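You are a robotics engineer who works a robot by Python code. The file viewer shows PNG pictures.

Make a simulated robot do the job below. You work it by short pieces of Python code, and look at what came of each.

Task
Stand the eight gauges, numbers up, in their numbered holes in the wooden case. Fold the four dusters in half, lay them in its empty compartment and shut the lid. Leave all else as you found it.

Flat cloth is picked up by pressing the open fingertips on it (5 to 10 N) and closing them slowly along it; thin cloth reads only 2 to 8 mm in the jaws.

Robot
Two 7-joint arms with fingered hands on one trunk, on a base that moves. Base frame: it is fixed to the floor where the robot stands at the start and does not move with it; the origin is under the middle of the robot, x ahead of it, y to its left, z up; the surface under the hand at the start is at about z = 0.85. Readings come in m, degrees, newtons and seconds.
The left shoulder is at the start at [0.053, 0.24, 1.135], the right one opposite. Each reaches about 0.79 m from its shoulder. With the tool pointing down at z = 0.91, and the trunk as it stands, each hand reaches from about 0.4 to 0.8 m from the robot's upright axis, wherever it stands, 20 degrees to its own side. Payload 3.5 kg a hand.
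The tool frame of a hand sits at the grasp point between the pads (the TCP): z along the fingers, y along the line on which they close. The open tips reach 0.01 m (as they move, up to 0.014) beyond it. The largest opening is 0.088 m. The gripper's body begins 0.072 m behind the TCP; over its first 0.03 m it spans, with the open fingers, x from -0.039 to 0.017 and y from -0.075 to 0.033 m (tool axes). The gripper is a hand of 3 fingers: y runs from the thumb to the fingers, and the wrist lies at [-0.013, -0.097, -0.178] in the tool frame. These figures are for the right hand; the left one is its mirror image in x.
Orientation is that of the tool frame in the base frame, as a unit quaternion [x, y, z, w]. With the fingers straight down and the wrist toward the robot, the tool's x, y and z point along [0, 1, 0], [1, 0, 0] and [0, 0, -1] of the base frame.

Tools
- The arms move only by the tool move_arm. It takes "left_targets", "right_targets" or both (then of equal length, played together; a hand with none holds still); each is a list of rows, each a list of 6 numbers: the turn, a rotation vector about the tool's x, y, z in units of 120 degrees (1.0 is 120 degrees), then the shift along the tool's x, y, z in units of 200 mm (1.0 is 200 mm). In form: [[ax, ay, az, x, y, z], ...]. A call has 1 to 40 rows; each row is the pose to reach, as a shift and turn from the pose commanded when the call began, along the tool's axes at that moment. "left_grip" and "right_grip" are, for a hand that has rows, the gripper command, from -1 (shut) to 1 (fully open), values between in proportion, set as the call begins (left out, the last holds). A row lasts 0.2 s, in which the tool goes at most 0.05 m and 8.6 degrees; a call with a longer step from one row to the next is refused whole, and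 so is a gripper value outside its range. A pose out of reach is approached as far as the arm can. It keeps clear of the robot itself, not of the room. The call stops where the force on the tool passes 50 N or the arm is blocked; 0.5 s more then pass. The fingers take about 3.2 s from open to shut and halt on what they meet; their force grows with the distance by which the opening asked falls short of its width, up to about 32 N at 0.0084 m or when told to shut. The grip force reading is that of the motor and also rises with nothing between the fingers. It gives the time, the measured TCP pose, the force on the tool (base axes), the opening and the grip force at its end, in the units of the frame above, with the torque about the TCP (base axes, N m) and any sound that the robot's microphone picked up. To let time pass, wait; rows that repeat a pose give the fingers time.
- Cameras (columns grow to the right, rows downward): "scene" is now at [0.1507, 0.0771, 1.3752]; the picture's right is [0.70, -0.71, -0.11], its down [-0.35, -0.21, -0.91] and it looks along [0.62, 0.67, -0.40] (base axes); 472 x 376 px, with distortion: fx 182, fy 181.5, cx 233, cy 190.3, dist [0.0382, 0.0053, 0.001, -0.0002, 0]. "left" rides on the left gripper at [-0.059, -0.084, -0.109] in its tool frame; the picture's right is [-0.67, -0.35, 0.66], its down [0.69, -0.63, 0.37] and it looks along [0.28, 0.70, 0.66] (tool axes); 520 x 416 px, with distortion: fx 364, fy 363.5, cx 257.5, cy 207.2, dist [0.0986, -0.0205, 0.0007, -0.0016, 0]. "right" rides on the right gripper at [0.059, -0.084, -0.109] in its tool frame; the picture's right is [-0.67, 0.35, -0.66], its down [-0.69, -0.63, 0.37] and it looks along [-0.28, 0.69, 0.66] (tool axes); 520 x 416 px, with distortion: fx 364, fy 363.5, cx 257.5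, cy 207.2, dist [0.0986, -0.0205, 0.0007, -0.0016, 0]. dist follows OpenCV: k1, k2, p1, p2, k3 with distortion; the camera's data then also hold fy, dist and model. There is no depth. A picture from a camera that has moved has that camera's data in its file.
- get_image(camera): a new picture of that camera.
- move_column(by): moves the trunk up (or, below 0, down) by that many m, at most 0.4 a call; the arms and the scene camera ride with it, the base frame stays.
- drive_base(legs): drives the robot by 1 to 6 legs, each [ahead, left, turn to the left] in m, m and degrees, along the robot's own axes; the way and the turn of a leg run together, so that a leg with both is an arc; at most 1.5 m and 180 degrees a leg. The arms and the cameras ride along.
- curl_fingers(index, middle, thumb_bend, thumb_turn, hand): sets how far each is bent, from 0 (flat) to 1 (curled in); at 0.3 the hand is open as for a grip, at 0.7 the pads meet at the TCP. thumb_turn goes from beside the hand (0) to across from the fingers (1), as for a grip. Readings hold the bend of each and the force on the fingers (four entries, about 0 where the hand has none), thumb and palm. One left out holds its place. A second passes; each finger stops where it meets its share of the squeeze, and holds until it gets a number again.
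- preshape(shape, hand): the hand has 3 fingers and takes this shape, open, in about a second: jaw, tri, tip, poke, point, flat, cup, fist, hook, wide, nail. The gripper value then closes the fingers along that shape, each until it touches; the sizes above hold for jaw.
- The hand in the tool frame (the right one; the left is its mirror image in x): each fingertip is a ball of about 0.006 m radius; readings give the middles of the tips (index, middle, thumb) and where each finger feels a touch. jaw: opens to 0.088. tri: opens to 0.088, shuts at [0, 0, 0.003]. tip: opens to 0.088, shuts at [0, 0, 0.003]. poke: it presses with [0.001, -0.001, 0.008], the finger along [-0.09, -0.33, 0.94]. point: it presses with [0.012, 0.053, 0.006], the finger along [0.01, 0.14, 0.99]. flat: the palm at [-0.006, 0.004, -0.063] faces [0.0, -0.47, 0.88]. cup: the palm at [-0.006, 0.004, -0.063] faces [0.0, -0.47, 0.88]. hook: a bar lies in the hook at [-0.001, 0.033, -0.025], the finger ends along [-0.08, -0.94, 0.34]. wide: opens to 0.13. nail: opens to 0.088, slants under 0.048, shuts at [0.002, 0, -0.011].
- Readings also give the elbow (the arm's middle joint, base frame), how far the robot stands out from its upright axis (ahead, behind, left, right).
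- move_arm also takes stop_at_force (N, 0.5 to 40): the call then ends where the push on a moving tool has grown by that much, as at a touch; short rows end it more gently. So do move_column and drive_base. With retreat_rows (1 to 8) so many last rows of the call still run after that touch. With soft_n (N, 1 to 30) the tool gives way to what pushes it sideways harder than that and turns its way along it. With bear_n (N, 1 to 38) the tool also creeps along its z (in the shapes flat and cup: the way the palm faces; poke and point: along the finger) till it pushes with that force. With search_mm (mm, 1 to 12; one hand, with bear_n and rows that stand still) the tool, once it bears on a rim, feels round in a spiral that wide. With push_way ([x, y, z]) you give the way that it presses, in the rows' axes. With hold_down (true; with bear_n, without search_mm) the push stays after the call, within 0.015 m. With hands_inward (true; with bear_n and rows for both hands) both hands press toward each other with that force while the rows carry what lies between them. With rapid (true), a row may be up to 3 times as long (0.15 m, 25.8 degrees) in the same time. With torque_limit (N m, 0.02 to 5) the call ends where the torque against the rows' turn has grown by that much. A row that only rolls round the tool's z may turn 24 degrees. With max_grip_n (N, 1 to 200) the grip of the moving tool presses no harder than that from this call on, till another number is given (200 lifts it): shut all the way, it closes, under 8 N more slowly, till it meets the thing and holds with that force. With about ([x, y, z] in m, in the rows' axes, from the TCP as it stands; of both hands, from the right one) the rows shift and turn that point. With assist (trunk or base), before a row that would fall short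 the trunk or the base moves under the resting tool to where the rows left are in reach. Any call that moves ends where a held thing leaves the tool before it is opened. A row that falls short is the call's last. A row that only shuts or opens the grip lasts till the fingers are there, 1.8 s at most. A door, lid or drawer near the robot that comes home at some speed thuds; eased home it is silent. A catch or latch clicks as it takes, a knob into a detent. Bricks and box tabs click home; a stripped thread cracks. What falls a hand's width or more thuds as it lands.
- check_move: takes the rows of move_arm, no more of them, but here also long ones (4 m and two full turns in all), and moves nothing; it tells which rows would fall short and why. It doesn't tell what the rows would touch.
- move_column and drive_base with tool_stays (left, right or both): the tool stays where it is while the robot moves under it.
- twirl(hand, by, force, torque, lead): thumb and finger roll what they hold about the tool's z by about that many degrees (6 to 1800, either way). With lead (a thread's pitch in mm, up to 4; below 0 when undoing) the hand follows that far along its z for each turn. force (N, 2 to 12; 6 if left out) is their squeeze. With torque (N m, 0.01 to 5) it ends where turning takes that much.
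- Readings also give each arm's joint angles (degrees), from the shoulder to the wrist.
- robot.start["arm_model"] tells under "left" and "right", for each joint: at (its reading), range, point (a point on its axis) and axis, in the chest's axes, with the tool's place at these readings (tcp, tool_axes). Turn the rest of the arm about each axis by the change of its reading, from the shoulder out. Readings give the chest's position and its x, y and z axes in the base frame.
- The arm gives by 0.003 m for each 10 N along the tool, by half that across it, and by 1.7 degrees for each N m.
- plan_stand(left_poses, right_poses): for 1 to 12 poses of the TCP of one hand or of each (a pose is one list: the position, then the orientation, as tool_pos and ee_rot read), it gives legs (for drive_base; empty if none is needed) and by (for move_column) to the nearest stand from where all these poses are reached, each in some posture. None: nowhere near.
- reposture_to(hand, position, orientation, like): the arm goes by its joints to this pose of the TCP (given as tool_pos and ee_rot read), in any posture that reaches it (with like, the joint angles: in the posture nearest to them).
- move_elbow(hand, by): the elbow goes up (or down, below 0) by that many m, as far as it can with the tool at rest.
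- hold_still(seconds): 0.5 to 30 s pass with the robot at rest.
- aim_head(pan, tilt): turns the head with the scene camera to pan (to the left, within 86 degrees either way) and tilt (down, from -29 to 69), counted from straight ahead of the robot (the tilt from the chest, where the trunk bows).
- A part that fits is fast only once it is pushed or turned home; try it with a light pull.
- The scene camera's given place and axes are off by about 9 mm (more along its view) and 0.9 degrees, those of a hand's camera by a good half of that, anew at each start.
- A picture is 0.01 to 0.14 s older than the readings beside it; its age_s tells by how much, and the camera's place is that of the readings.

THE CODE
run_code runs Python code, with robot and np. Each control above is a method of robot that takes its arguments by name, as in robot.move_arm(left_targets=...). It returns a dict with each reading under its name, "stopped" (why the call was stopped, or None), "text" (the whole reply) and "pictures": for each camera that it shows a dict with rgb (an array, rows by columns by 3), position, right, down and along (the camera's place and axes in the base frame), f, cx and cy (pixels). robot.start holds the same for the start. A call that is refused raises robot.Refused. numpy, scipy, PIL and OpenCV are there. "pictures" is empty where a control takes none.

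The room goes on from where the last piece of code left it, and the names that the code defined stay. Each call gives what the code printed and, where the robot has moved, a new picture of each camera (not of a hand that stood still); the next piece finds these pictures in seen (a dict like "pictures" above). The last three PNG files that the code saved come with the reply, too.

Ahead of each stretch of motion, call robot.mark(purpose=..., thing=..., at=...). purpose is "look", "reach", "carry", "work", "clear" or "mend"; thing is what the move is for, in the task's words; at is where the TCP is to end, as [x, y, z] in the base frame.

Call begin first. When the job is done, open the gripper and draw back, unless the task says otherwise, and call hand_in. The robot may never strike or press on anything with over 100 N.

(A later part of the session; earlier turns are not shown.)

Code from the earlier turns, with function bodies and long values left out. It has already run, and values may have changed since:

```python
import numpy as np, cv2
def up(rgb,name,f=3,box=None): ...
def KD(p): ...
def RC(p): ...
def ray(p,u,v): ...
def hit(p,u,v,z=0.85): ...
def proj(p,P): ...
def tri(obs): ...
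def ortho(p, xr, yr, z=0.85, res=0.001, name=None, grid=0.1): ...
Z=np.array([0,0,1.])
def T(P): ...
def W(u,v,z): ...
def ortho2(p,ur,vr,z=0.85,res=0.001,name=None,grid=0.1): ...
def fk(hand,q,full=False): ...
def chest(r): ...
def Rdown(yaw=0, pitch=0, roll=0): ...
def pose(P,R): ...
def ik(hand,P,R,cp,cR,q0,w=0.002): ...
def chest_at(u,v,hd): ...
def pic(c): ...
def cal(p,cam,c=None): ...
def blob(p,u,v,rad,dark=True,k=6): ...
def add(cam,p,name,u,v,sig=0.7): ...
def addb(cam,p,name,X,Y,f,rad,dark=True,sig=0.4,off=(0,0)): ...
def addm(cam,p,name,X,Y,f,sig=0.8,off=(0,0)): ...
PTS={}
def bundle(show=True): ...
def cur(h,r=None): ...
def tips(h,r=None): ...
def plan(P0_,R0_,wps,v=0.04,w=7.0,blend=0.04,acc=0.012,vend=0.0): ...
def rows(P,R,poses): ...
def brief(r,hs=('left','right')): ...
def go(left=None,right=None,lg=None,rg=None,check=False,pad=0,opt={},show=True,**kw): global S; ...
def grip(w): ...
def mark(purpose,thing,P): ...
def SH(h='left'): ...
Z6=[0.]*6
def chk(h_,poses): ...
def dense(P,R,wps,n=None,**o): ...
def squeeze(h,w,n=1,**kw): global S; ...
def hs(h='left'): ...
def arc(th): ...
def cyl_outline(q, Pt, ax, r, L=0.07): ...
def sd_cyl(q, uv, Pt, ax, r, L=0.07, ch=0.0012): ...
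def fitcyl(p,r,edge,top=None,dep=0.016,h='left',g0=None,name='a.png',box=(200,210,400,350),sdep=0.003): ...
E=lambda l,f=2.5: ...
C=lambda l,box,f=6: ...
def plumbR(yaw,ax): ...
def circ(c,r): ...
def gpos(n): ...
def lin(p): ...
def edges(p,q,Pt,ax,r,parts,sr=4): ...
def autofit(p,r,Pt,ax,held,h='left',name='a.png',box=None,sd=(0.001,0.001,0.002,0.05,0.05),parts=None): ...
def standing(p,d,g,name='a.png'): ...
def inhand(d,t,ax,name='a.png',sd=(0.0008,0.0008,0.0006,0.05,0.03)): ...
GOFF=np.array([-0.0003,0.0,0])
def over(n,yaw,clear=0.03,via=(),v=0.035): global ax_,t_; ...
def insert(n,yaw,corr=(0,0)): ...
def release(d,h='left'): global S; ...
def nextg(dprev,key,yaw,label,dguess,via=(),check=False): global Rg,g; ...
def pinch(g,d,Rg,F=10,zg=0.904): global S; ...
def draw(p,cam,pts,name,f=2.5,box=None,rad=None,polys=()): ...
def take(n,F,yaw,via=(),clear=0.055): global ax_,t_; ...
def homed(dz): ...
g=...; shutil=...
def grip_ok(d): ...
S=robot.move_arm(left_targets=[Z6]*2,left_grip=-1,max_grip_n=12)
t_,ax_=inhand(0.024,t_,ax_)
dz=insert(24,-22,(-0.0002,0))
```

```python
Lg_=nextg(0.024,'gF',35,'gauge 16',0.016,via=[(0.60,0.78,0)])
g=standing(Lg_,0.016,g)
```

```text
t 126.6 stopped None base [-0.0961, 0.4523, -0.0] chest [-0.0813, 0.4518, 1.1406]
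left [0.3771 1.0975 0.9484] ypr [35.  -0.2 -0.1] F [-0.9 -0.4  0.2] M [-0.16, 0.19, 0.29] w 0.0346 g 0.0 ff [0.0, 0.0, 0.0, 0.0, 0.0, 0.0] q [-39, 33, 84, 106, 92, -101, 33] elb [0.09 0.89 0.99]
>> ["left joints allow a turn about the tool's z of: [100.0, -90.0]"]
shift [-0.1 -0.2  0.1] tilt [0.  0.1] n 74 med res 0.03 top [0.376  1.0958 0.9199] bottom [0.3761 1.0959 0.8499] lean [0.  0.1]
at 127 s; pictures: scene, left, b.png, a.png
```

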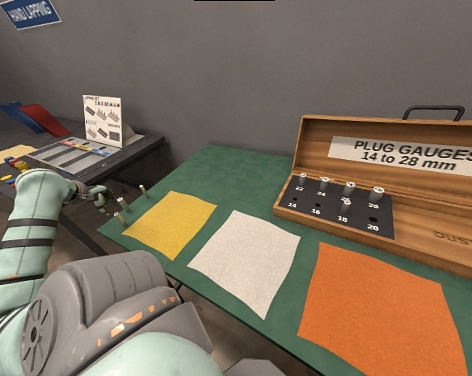

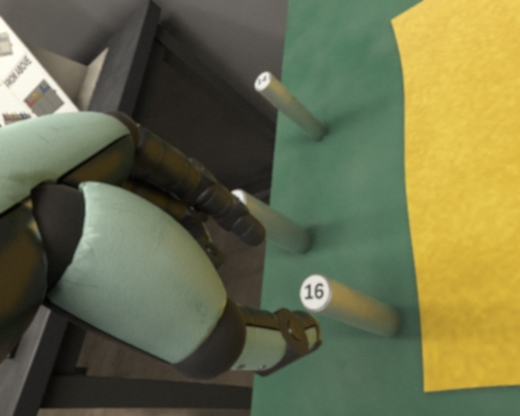

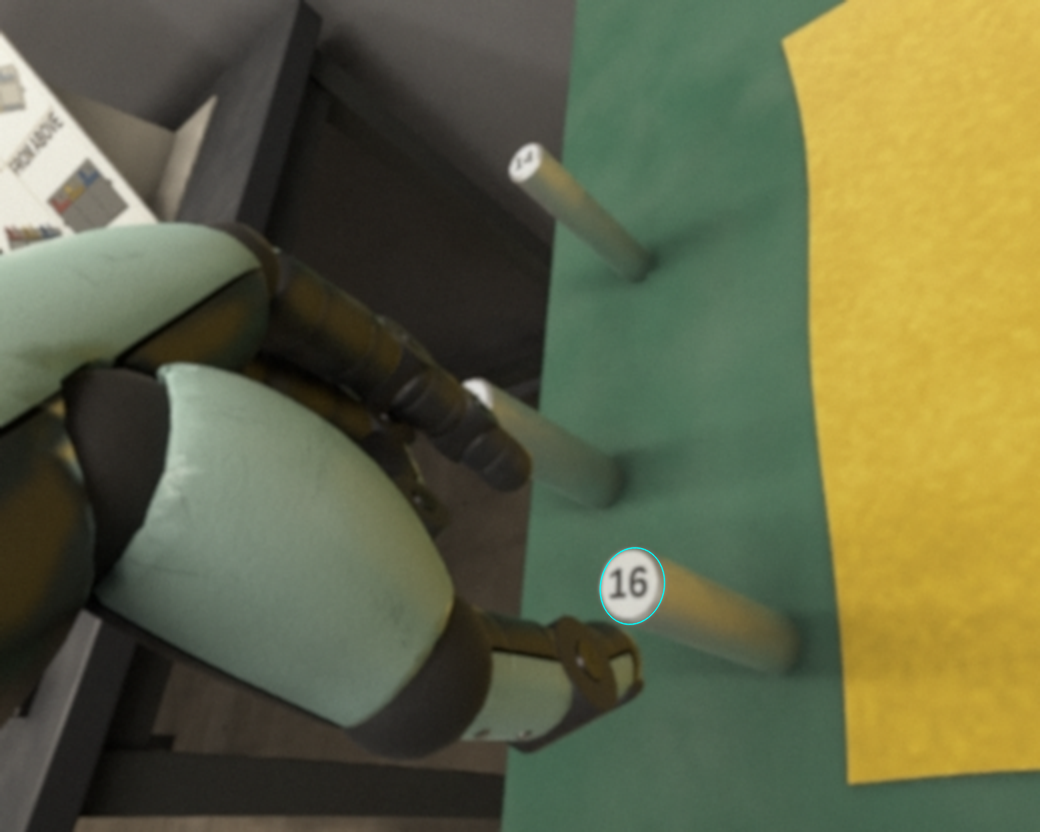

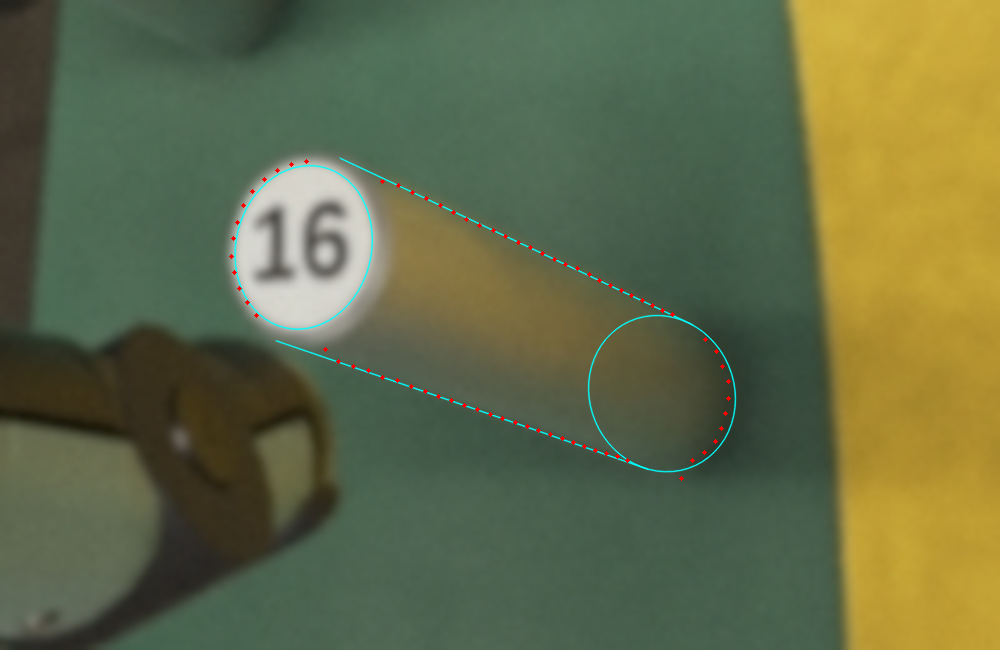

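```python
def pinch(g,d,Rg,F=10,zg=0.904):
    global S
    go(left=[(np.r_[g[:2],zg]-Rg@GOFF,Rg)],opt=dict(v=0.02,acc=0.008),lg=grip(d+0.010),pad=1,show=False)
    P,R=cur('left'); e=R.T@(g-P); print('gauge in tool',np.round(e*1000,1),S['left_fingertips'])
    dx=e[0]-GOFF[0]; dy=e[1]-GOFF[1]
    row=[0,0,0,(dx if abs(dx)>0.0007 else 0)/0.2,(dy if abs(dy)>0.001 else 0)/0.2,0]
    S=robot.move_arm(left_targets=[row]*(3 if not any(row) else 8),left_grip=-1,max_grip_n=F); brief(S,['left']); hs()
    P,R=cur('left')
    return inhand(d,R.T@(g-P),np.array([0,0,1.]))
def grip_ok(d):
    tc=S['left_touch']; f=S['left_finger forces']; c=t_+ax_*(0.003-t_[2])/ax_[2]
    ok=tc[0] is not None and tc[2] is not None and min(f[0],f[4])>5 and abs(c[0]-(tc[0][0]+tc[2][0])/2)<0.0015 and abs(tc[0][0]-tc[2][0])<0.0035 and np.hypot(*ax_[:2])<0.07
    print('grip ok',ok); return ok
take(16,9,-22,via=[(0.60,0.78,0)],clear=0.03)
```

```text
gauge in tool [  0.6   0.7 -15.8] [[0.0, 0.0187, 0.0032], [0.007, -0.0021, -0.0399], [-0.0003, -0.0191, 0.0036]]
t 130.5 stopped None base [-0.0961, 0.4523, -0.0] chest [-0.0813, 0.4519, 1.1406]
left [0.3755 1.0961 0.9036] ypr [34.9 -0.2 -0.1] F [ 0.8 -0.7 -0.7] M [-0.23, 0.24, 0.25] w 0.0125 g 9.5 ff [7.4, 0.0, 0.0, 0.0, 7.3, 0.0] q [-34, 28, 82, 105, 85, -97, 27] elb [0.1  0.87 0.96]
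>> ["left joints allow a turn about the tool's z of: [110.0, -80.0]"]
[[0.0001, 0.0132, 0.0028], [0.0073, -0.0018, -0.0491], [0.0001, -0.0109, 0.0027]] [[-0.0006, 0.0088, 0.0033], None, [-0.0011, -0.006, 0.0023]] [0.64, 1.0, 0.66, 1.0]
shift [-1.7  0.1 -0.1] tilt [ 1.8 -0.3] n 38 med res 0.21 top [0.3777 1.0951 0.92  ] bottom [0.3765 1.0966 0.85  ] lean [-1.   1.3]
at tips [-1.5  1.2  3. ] axis [ 1.8 -0.3]
grip ok True
t 137.0 stopped None base [-0.0961, 0.4523, -0.0] chest [-0.0784, 0.4513, 1.1398]
left [0.7167 0.4963 0.9499] ypr [-22.   -0.8  -1.7] F [ 0.2  0.3 -0.5] M [-0.09, -0.08, -0.01] w 0.0127 g 9.5 ff [6.9, 0.1, 0.0, 0.0, 7.0, 0.0] q [49, 59, -25, 105, 79, -96, 70] elb [0.49 0.79 1.04]
>> ["left joints allow a turn about the tool's z of: [130.0, -70.0]"]
[[-0.0012, 0.0123, 0.0025], [0.0068, -0.0026, -0.0498], [-0.0013, -0.0115, 0.0016]] [[-0.0013, 0.0086, 0.0037], None, [-0.0023, -0.0071, 0.002]] [0.64, 1.0, 0.65, 1.0]
shift [-1.6  0.   0.1] tilt [-0.  -0.7] n 38 med res 0.09 top [0.7163 0.4934 0.9663] bottom [0.7152 0.4937 0.8963] lean [-0.9  0.3]
at tips [-2.9  0.4  3. ] axis [ 1.8 -1. ]
bottom - hole [-1.9 -1.4  6.8]
at 137 s; pictures: scene, left, a.png, b.png
```

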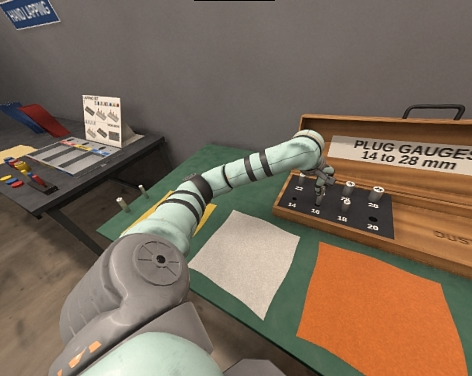

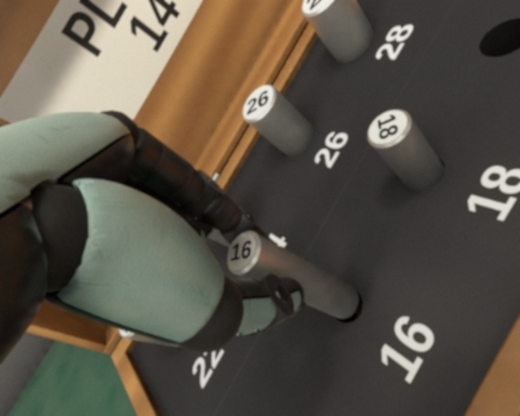

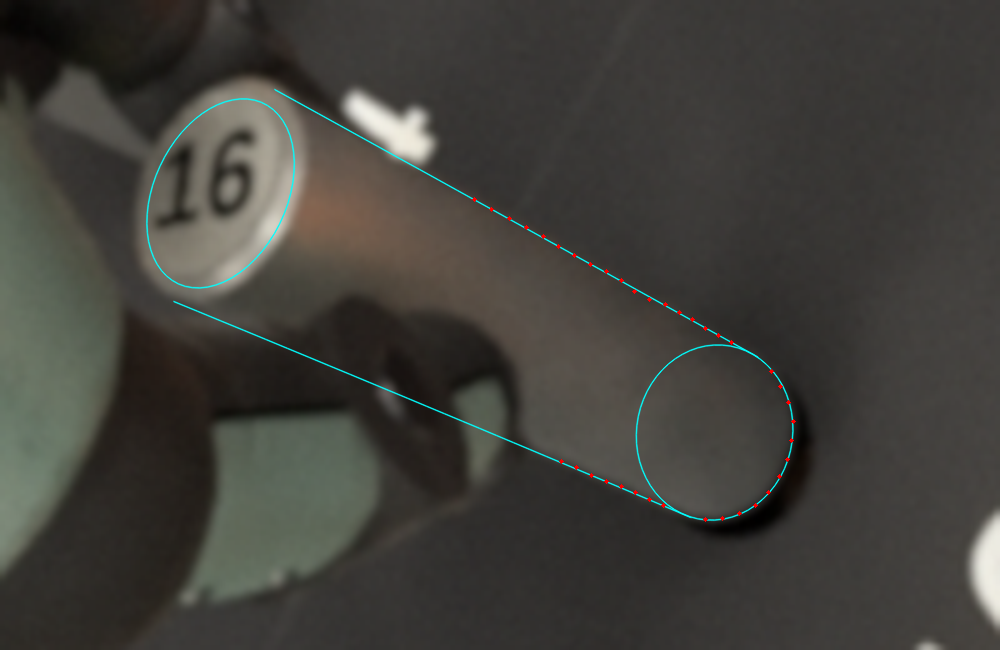

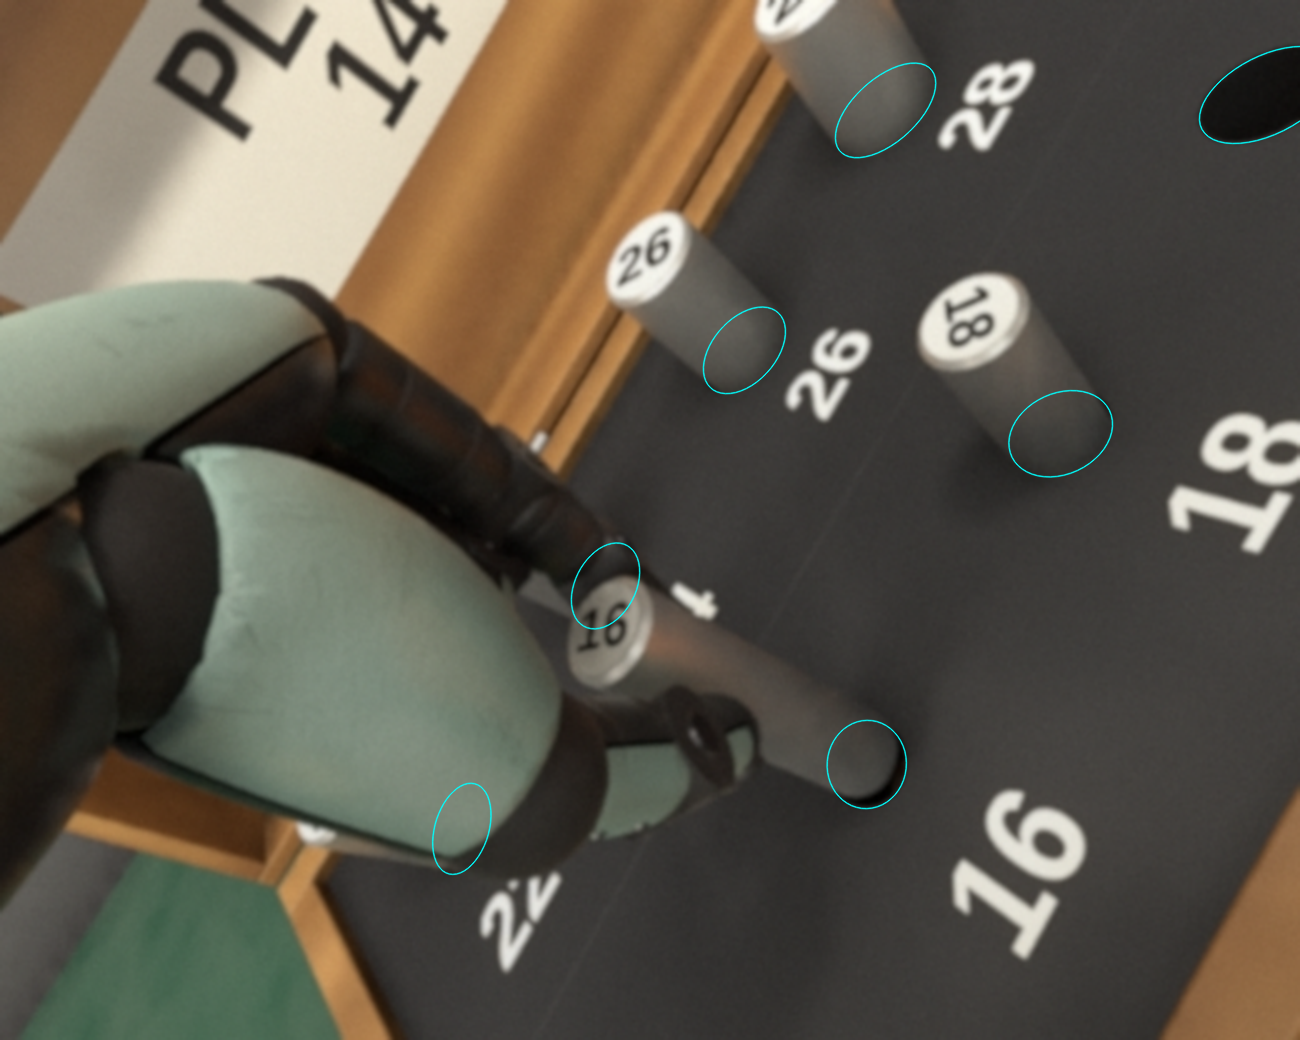

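```python
dz=insert(16,-22,(-0.0002,0))
```

```text
t 139.1 stopped None base [-0.0961, 0.4523, -0.0] chest [-0.0787, 0.4512, 1.1404]
left [0.7172 0.4988 0.9157] ypr [-22.   -1.3  -1.4] F [ 0.2 -0.6 -1.1] M [0.06, 0.06, -0.04] w 0.0127 g 9.3 ff [7.1, 0.1, 0.0, 0.0, 6.9, 0.1] q [44, 56, -24, 104, 72, -92, 68] elb [0.48 0.79 1.02]
>> ["left joints allow a turn about the tool's z of: [150.0, -70.0]"]
[[-0.0012, 0.0123, 0.0025], [0.0068, -0.0026, -0.0498], [-0.0013, -0.0115, 0.0016]] [[-0.0007, 0.0089, 0.0033], None, [-0.0019, -0.0064, 0.0019]] [0.64, 1.0, 0.65, 1.0]
bottom - hole [ -0.7   0.9 -27.5]
at 139 s; pictures: scene, left, b.png
```

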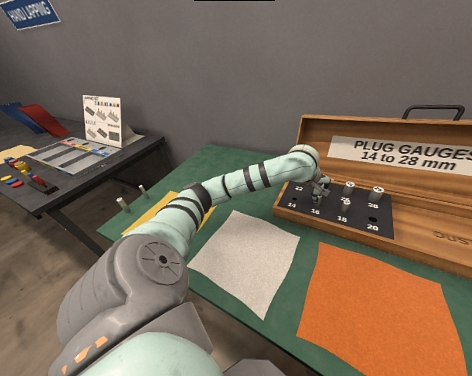

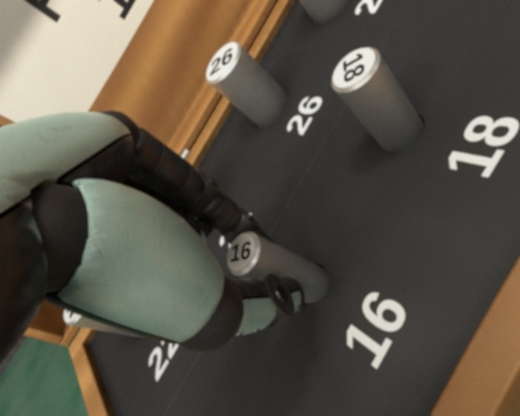

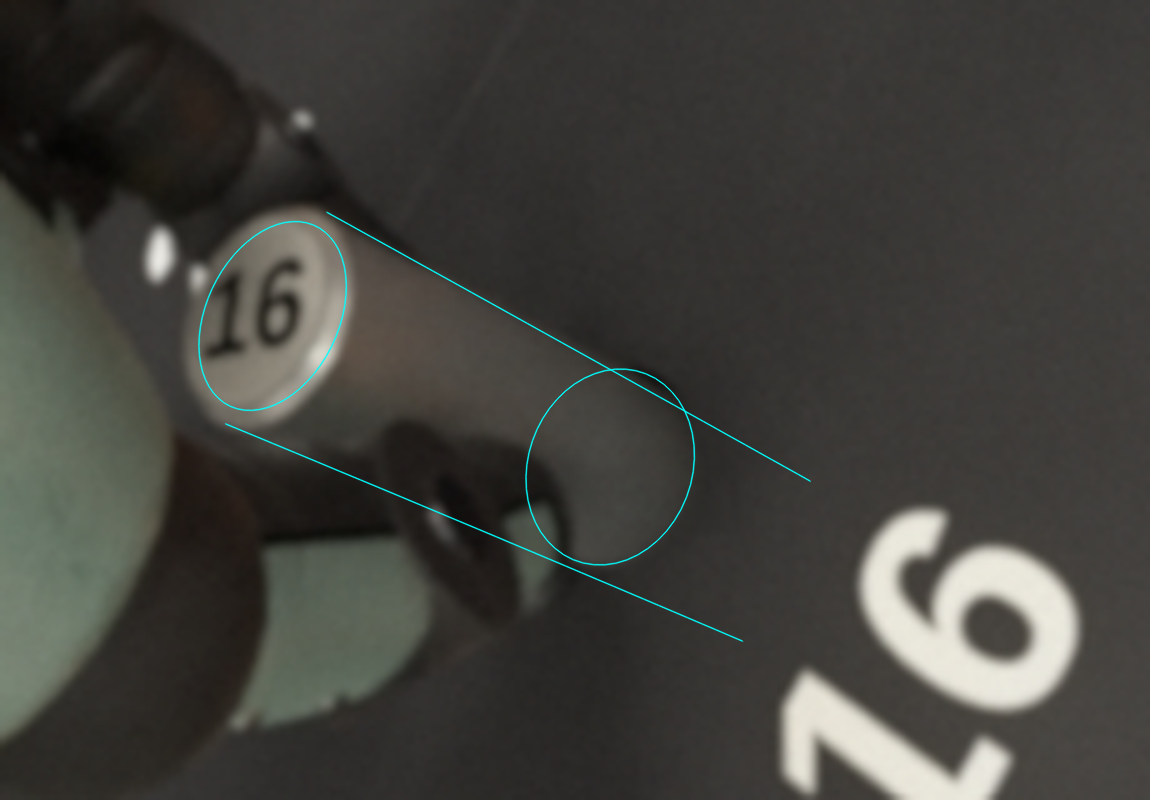

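```python
GOFF=np.array([0.0001,0.0,0])
if homed(dz):
    nextg(0.016,'gE',35,'',0.020,via=[(0.60,0.78,0)],check=True)
    Lg_=nextg(0.016,'gE',35,'gauge 20',0.020,via=[(0.60,0.78,0)])
    g=standing(Lg_,0.020,g)
```

```text
26 rows every row is in reach
left fingertips at the last pose, as now bent (base frame): [[-0.032, 1.243, 0.899], [-0.047, 1.236, 0.952], [-0.045, 1.224, 0.9]]
t 146.5 stopped None base [-0.0961, 0.4523, -0.0] chest [-0.0811, 0.4522, 1.1406]
left [0.4315 1.1567 0.9481] ypr [34.9  0.  -0.2] F [-0.7 -0.4 -1.1] M [-0.11, 0.13, 0.18] w 0.0385 g 0.0 ff [0.0, 0.0, 0.1, 0.0, 0.0, 0.1] q [-34, 46, 81, 85, 87, -96, 25] elb [0.16 0.93 1.01]
>> ["left joints allow a turn about the tool's z of: [70.0, -100.0]"]
shift [-0.7 -0.3  0. ] tilt [0. 0.] n 69 med res 0.09 top [0.4307 1.1556 0.92  ] bottom [0.4307 1.1556 0.85  ] lean [0. 0.]
at 146 s; pictures: scene, left, b.png, a.png
```

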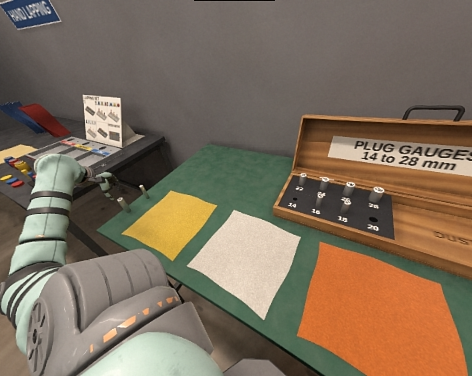

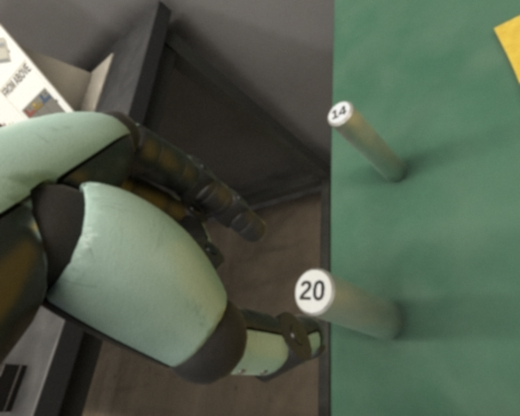

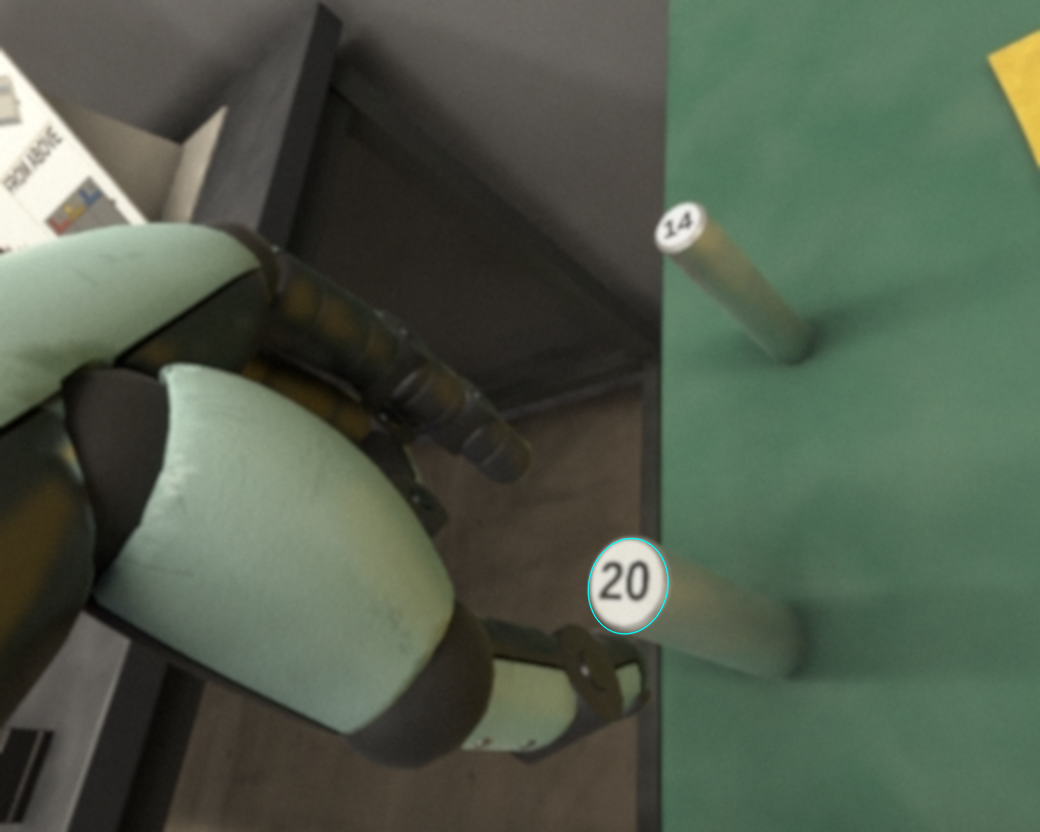

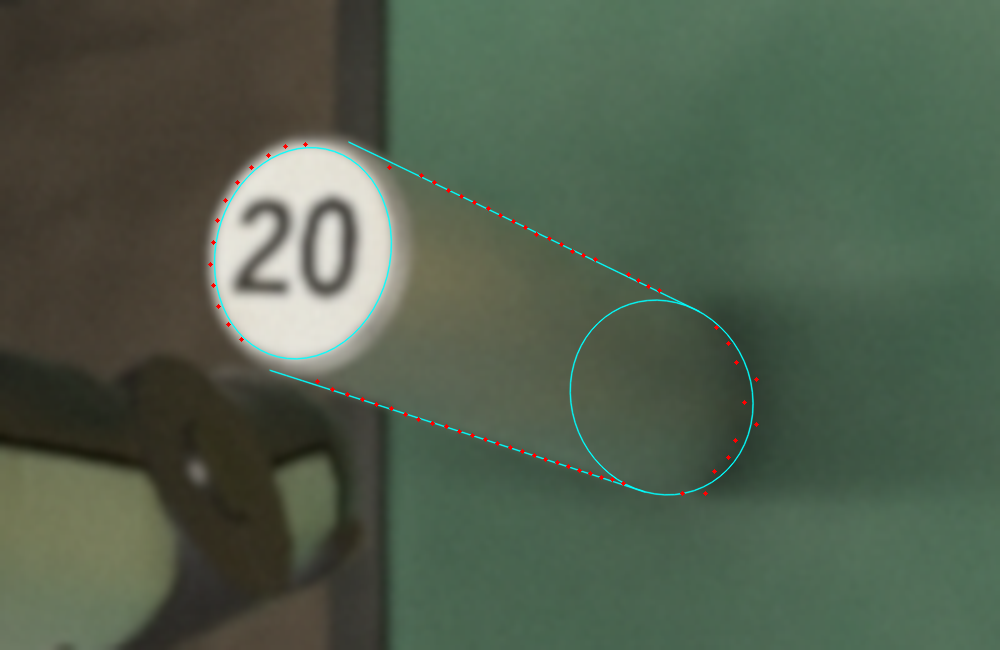

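```python
take(20,9.5,-32,via=[(0.60,0.78,0)],clear=0.055)
```

```text
gauge in tool [  0.4   0.2 -16.8] [[0.0004, 0.0208, 0.0024], [0.0072, -0.0025, -0.0398], [0.0009, -0.0206, 0.0018]]
t 149.6 stopped None base [-0.0961, 0.4523, -0.0] chest [-0.0809, 0.4523, 1.1402]
left [0.431  1.1552 0.9028] ypr [34.9 -0.3 -0. ] F [ 0.7 -0.6 -1.3] M [-0.24, 0.39, 0.36] w 0.0177 g 9.1 ff [8.5, 0.0, 0.0, 0.0, 8.2, 0.1] q [-30, 42, 79, 85, 81, -91, 20] elb [0.16 0.91 0.98]
>> ["left joints allow a turn about the tool's z of: [70.0, -150.0]"]
[[-0.0007, 0.0136, 0.0025], [0.007, -0.0026, -0.0458], [0.0, -0.015, 0.0021]] [[-0.0005, 0.0084, 0.0038], None, [0.0001, -0.0114, 0.0022]] [0.64, 0.97, 0.61, 1.0]
shift [ 0.4 -0.5  0.1] tilt [-0.9 -0.9] n 35 med res 0.14 top [0.4299 1.1549 0.9199] bottom [0.4301 1.1534 0.8499] lean [ 0.1 -1.2]
at tips [ 0.  -1.3  3. ] axis [-0.9 -0.9]
grip ok True
t 157.9 stopped None base [-0.0961, 0.4523, -0.0] chest [-0.078, 0.4506, 1.1403]
left [0.7214 0.3469 0.951 ] ypr [-32.   -0.1   1.2] F [-0.9 -0.4 -2.4] M [0.24, -0.13, -0.19] w 0.0164 g 9.7 ff [7.9, 0.0, 0.0, 0.0, 7.8, 0.1] q [67, 40, -38, 88, 72, -96, 66] elb [0.53 0.66 1.05]
>> ["left joints allow a turn about the tool's z of: [90.0, -80.0]"]
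[[-0.0014, 0.0134, 0.0026], [0.0071, -0.0018, -0.0488], [-0.0004, -0.0139, 0.0011]] [[-0.0009, 0.0095, 0.0037], None, [-0.0011, -0.0095, 0.0015]] [0.63, 1.0, 0.62, 1.0]
shift [ 0.2  0.1 -0.1] tilt [1.2 0.8] n 38 med res 0.03 top [0.7207 0.3462 0.9682] bottom [0.722  0.3471 0.8982] lean [1.1 0.8]
at tips [-0.6 -0.1  3. ] axis [ 0.3 -0. ]
bottom - hole [3.1 0.2 8.7]
at 158 s; pictures: scene, left, a.png, b.png
```

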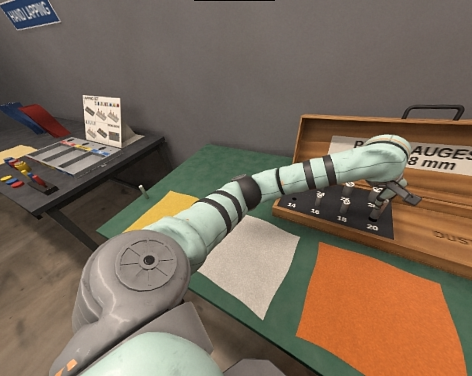

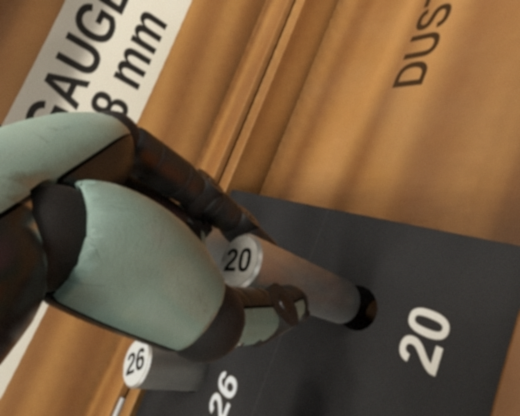

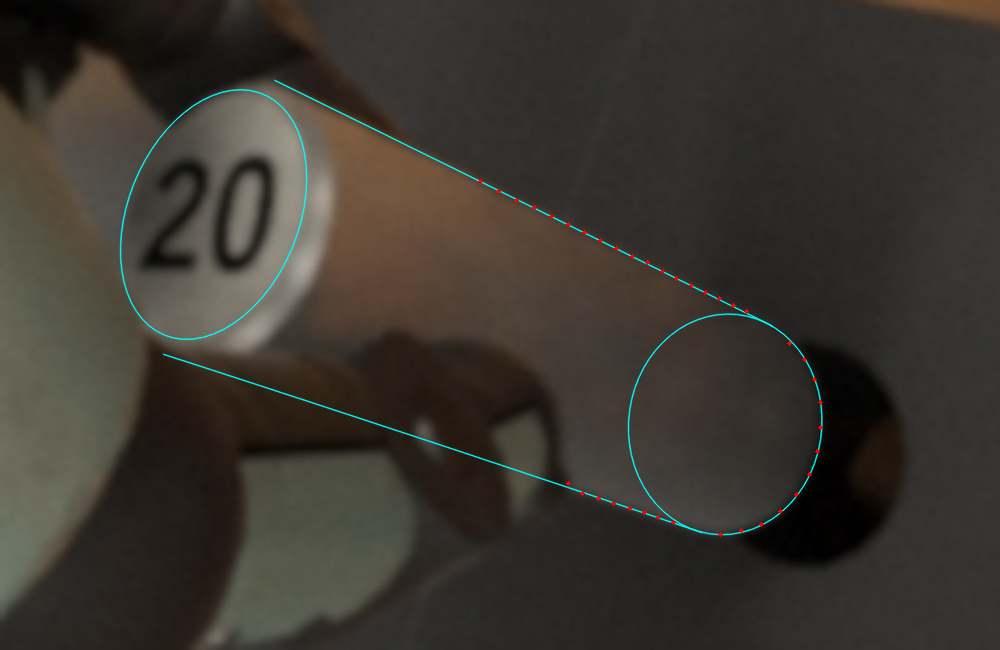

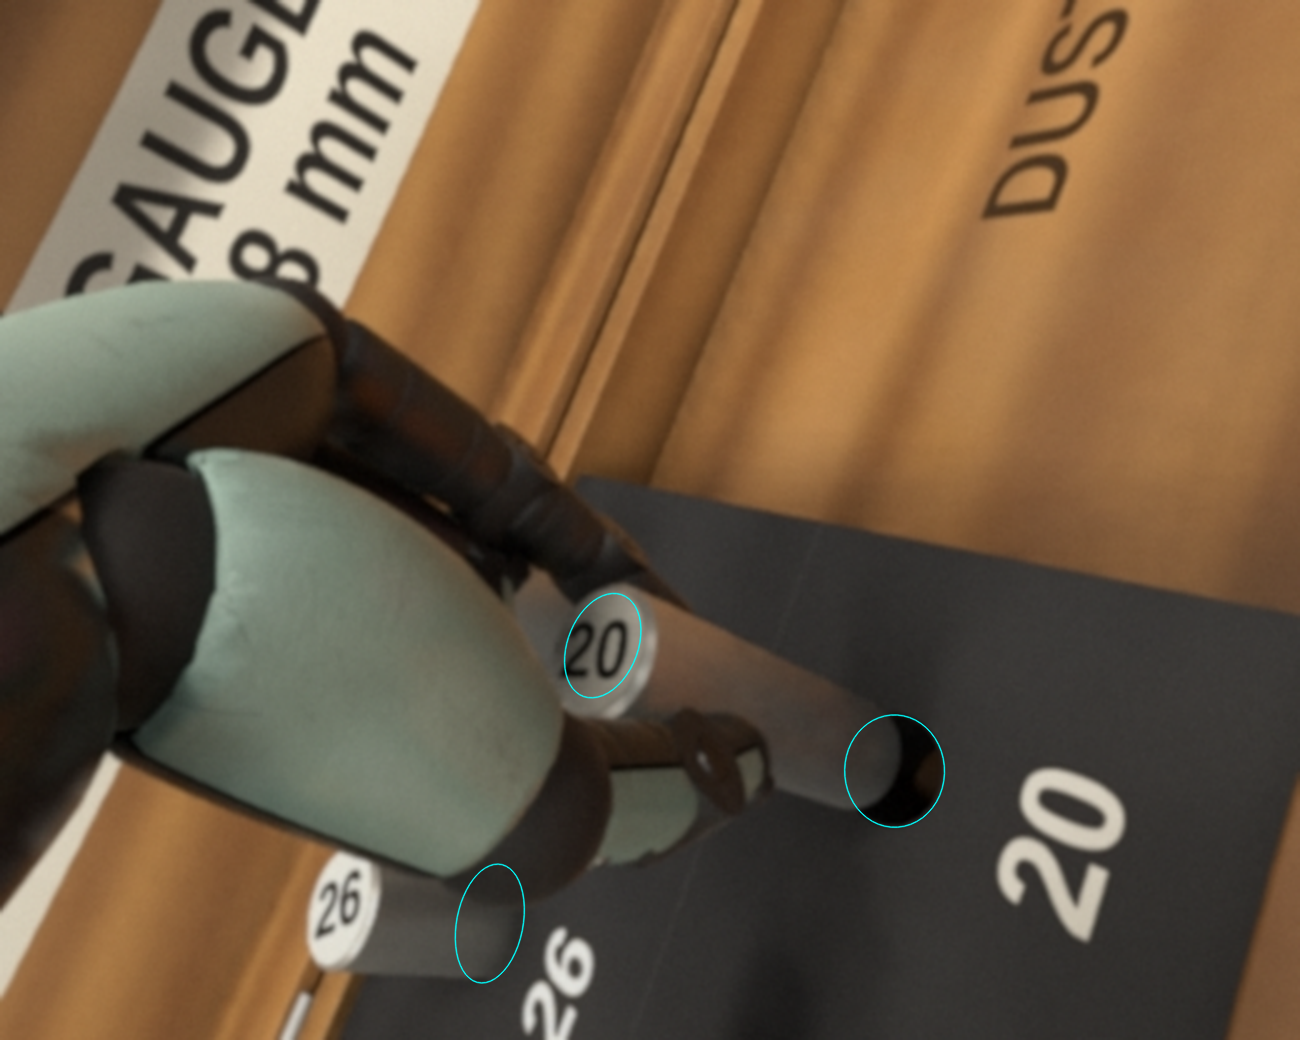

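```python
dz=insert(20,-32,(-0.0002,0))
if homed(dz):
    shutil.copy('b.png','c.png')
    nextg(0.020,'gD',35,'',0.014,via=[(0.60,0.78,0)],check=True)
    Lg_=nextg(0.020,'gD',35,'gauge 14',0.014,via=[(0.60,0.78,0)])
    g=standing(Lg_,0.014,g)
```

```text
t 160.1 stopped None base [-0.0961, 0.4523, -0.0] chest [-0.0781, 0.4507, 1.1403]
left [0.7187 0.3467 0.9155] ypr [-32.   -0.4  -0.4] F [ 0.9  0.1 -0.6] M [-0.28, 0.22, 0.28] w 0.0164 g 9.4 ff [7.7, 0.0, 0.0, 0.1, 7.8, 0.0] q [63, 39, -39, 87, 68, -91, 64] elb [0.52 0.66 1.03]
>> ["left joints allow a turn about the tool's z of: [90.0, -110.0]"]
[[-0.0014, 0.0134, 0.0026], [0.0071, -0.0018, -0.0488], [-0.0004, -0.0139, 0.0011]] [[-0.0007, 0.0102, 0.0031], None, [-0.0013, -0.0102, 0.0016]] [0.63, 1.0, 0.62, 1.0]
bottom - hole [ -0.3  -1.  -26.8]
28 rows every row is in reach
left fingertips at the last pose, as now bent (base frame): [[0.055, 1.268, 0.902], [0.04, 1.26, 0.953], [0.04, 1.246, 0.902]]
t 167.6 stopped None base [-0.0961, 0.4523, -0.0] chest [-0.0807, 0.4524, 1.1404]
left [0.521  1.146  0.9495] ypr [35.  -0.1 -0.1] F [-0.   0.2  1. ] M [-0.51, 0.31, 0.47] w 0.0328 g 0.1 ff [0.0, 0.0, 0.0, 0.1, 0.0, 0.1] q [-28, 57, 70, 78, 82, -90, 31] elb [0.21 0.94 1.03]
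>> ["left joints allow a turn about the tool's z of: [60.0, -120.0]"]
shift [-0.9 -1.6  0.1] tilt [0.1 0. ] n 71 med res 0.03 top [0.5194 1.144  0.9199] bottom [0.5194 1.1441 0.8499] lean [-0.   0.1]
at 168 s; pictures: scene, left, c.png, b.png, a.png
```

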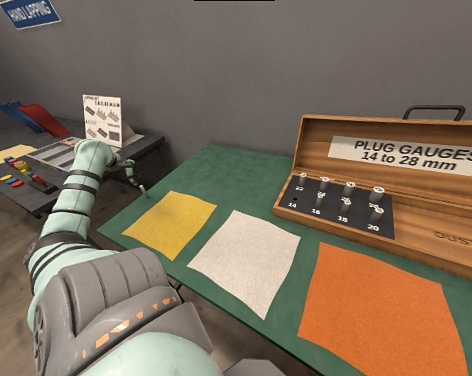

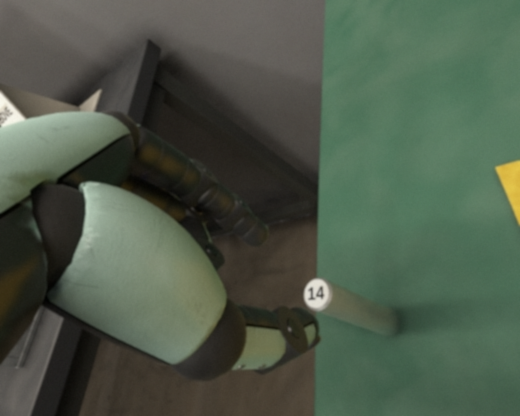

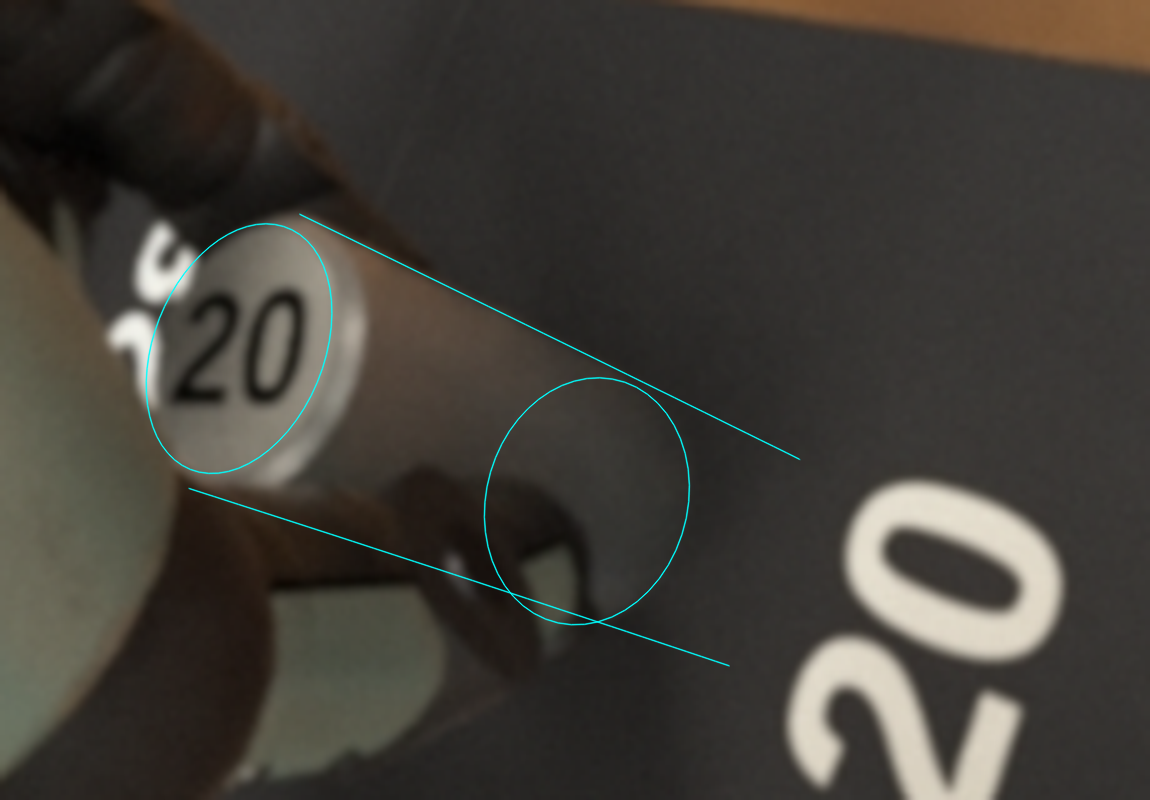

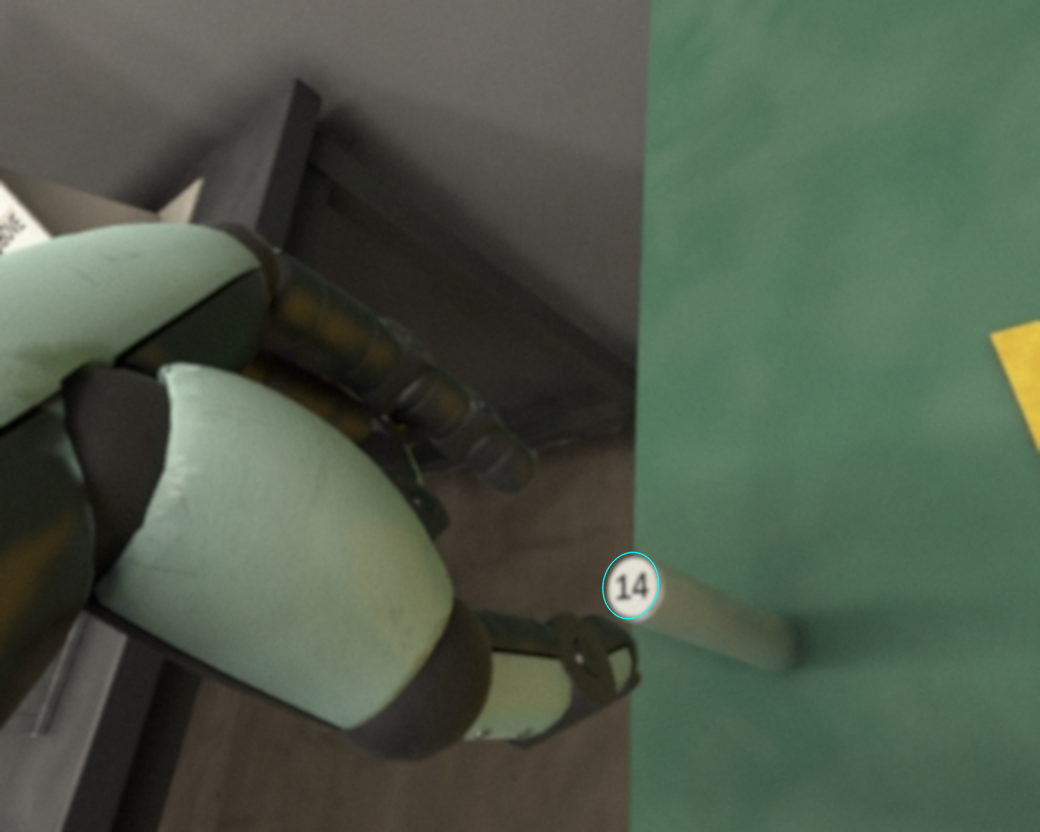

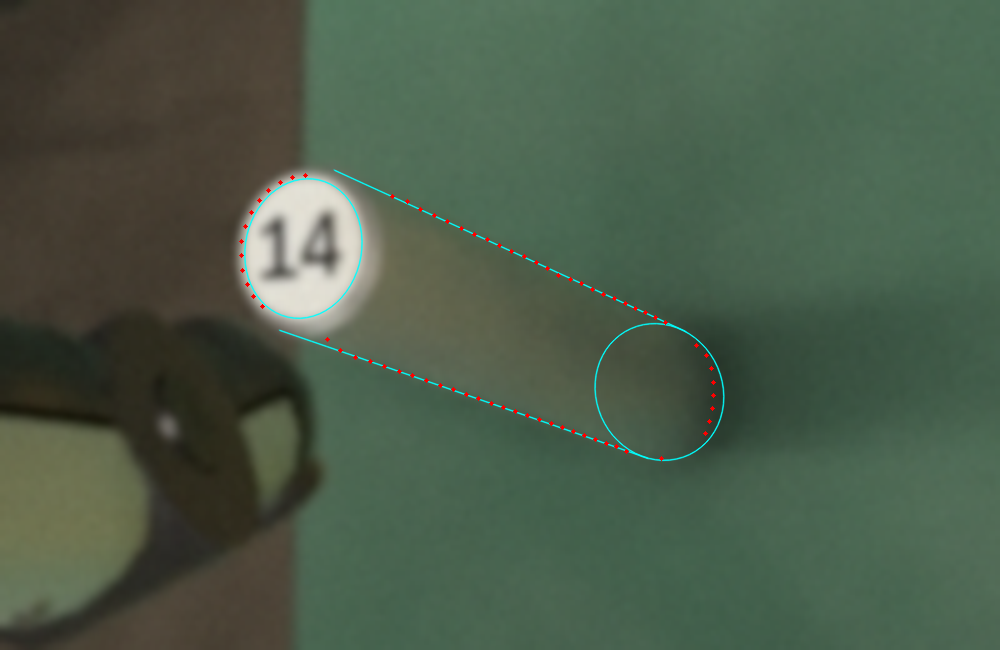

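```python
take(14,8,-15,via=[(0.63,0.80,5)],clear=0.03)
```

```text
gauge in tool [  0.3  -0.2 -15.6] [[-0.0011, 0.0179, 0.0046], [0.0069, -0.0024, -0.0399], [0.0007, -0.0179, 0.0038]]
t 171.0 stopped None base [-0.0961, 0.4523, -0.0] chest [-0.0811, 0.4525, 1.1417]
left [0.5197 1.1439 0.904 ] ypr [34.9 -0.1 -0.1] F [ 0.8 -0.2  0.5] M [-0.37, 0.4, 0.59] w 0.0104 g 8.0 ff [7.6, 0.0, 0.0, 0.0, 7.6, 0.0] q [-25, 52, 67, 78, 77, -85, 27] elb [0.21 0.93 1.01]
>> ["left joints allow a turn about the tool's z of: [60.0, -120.0]"]
[[-0.0003, 0.0099, 0.0029], [0.0075, -0.0029, -0.0457], [0.0005, -0.0119, 0.0025]] [[-0.0008, 0.0055, 0.0026], None, [0.0, -0.0068, 0.0019]] [0.66, 0.98, 0.65, 1.0]
shift [ 0.2  0.1 -0. ] tilt [0.2 0.7] n 38 med res 0.04 top [0.5187 1.1435 0.92  ] bottom [0.5193 1.1441 0.85  ] lean [0.5 0.5]
at tips [ 0.3 -0.9  3. ] axis [0.2 0.7]
grip ok True
t 177.0 stopped None base [-0.0961, 0.4523, -0.0] chest [-0.079, 0.4515, 1.1411]
left [0.7177 0.5688 0.9507] ypr [-14.8   0.7  -0.3] F [ 0.8 -0.2 -1.4] M [-0.24, 0.17, 0.22] w 0.0104 g 8.2 ff [7.1, 0.0, 0.0, 0.1, 7.1, 0.0] q [42, 68, -21, 108, 81, -95, 73] elb [0.46 0.83 1.06]
>> ["left joints allow a turn about the tool's z of: [120.0, -70.0]"]
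[[-0.0003, 0.0099, 0.0029], [0.0073, -0.0026, -0.049], [-0.0006, -0.0118, 0.0026]] [[-0.0014, 0.006, 0.0034], None, [-0.0018, -0.0068, 0.0017]] [0.66, 1.0, 0.65, 1.0]
shift [-0.4 -0.   0. ] tilt [-0.3 -0.5] n 36 med res 0.06 top [0.7166 0.5682 0.9667] bottom [0.716  0.5682 0.8967] lean [-0.5  0. ]
at tips [-0.9 -1.   3. ] axis [-0.1  0.2]
bottom - hole [-0.2 -0.9  7.1]
at 177 s; pictures: scene, left, a.png, b.png
```

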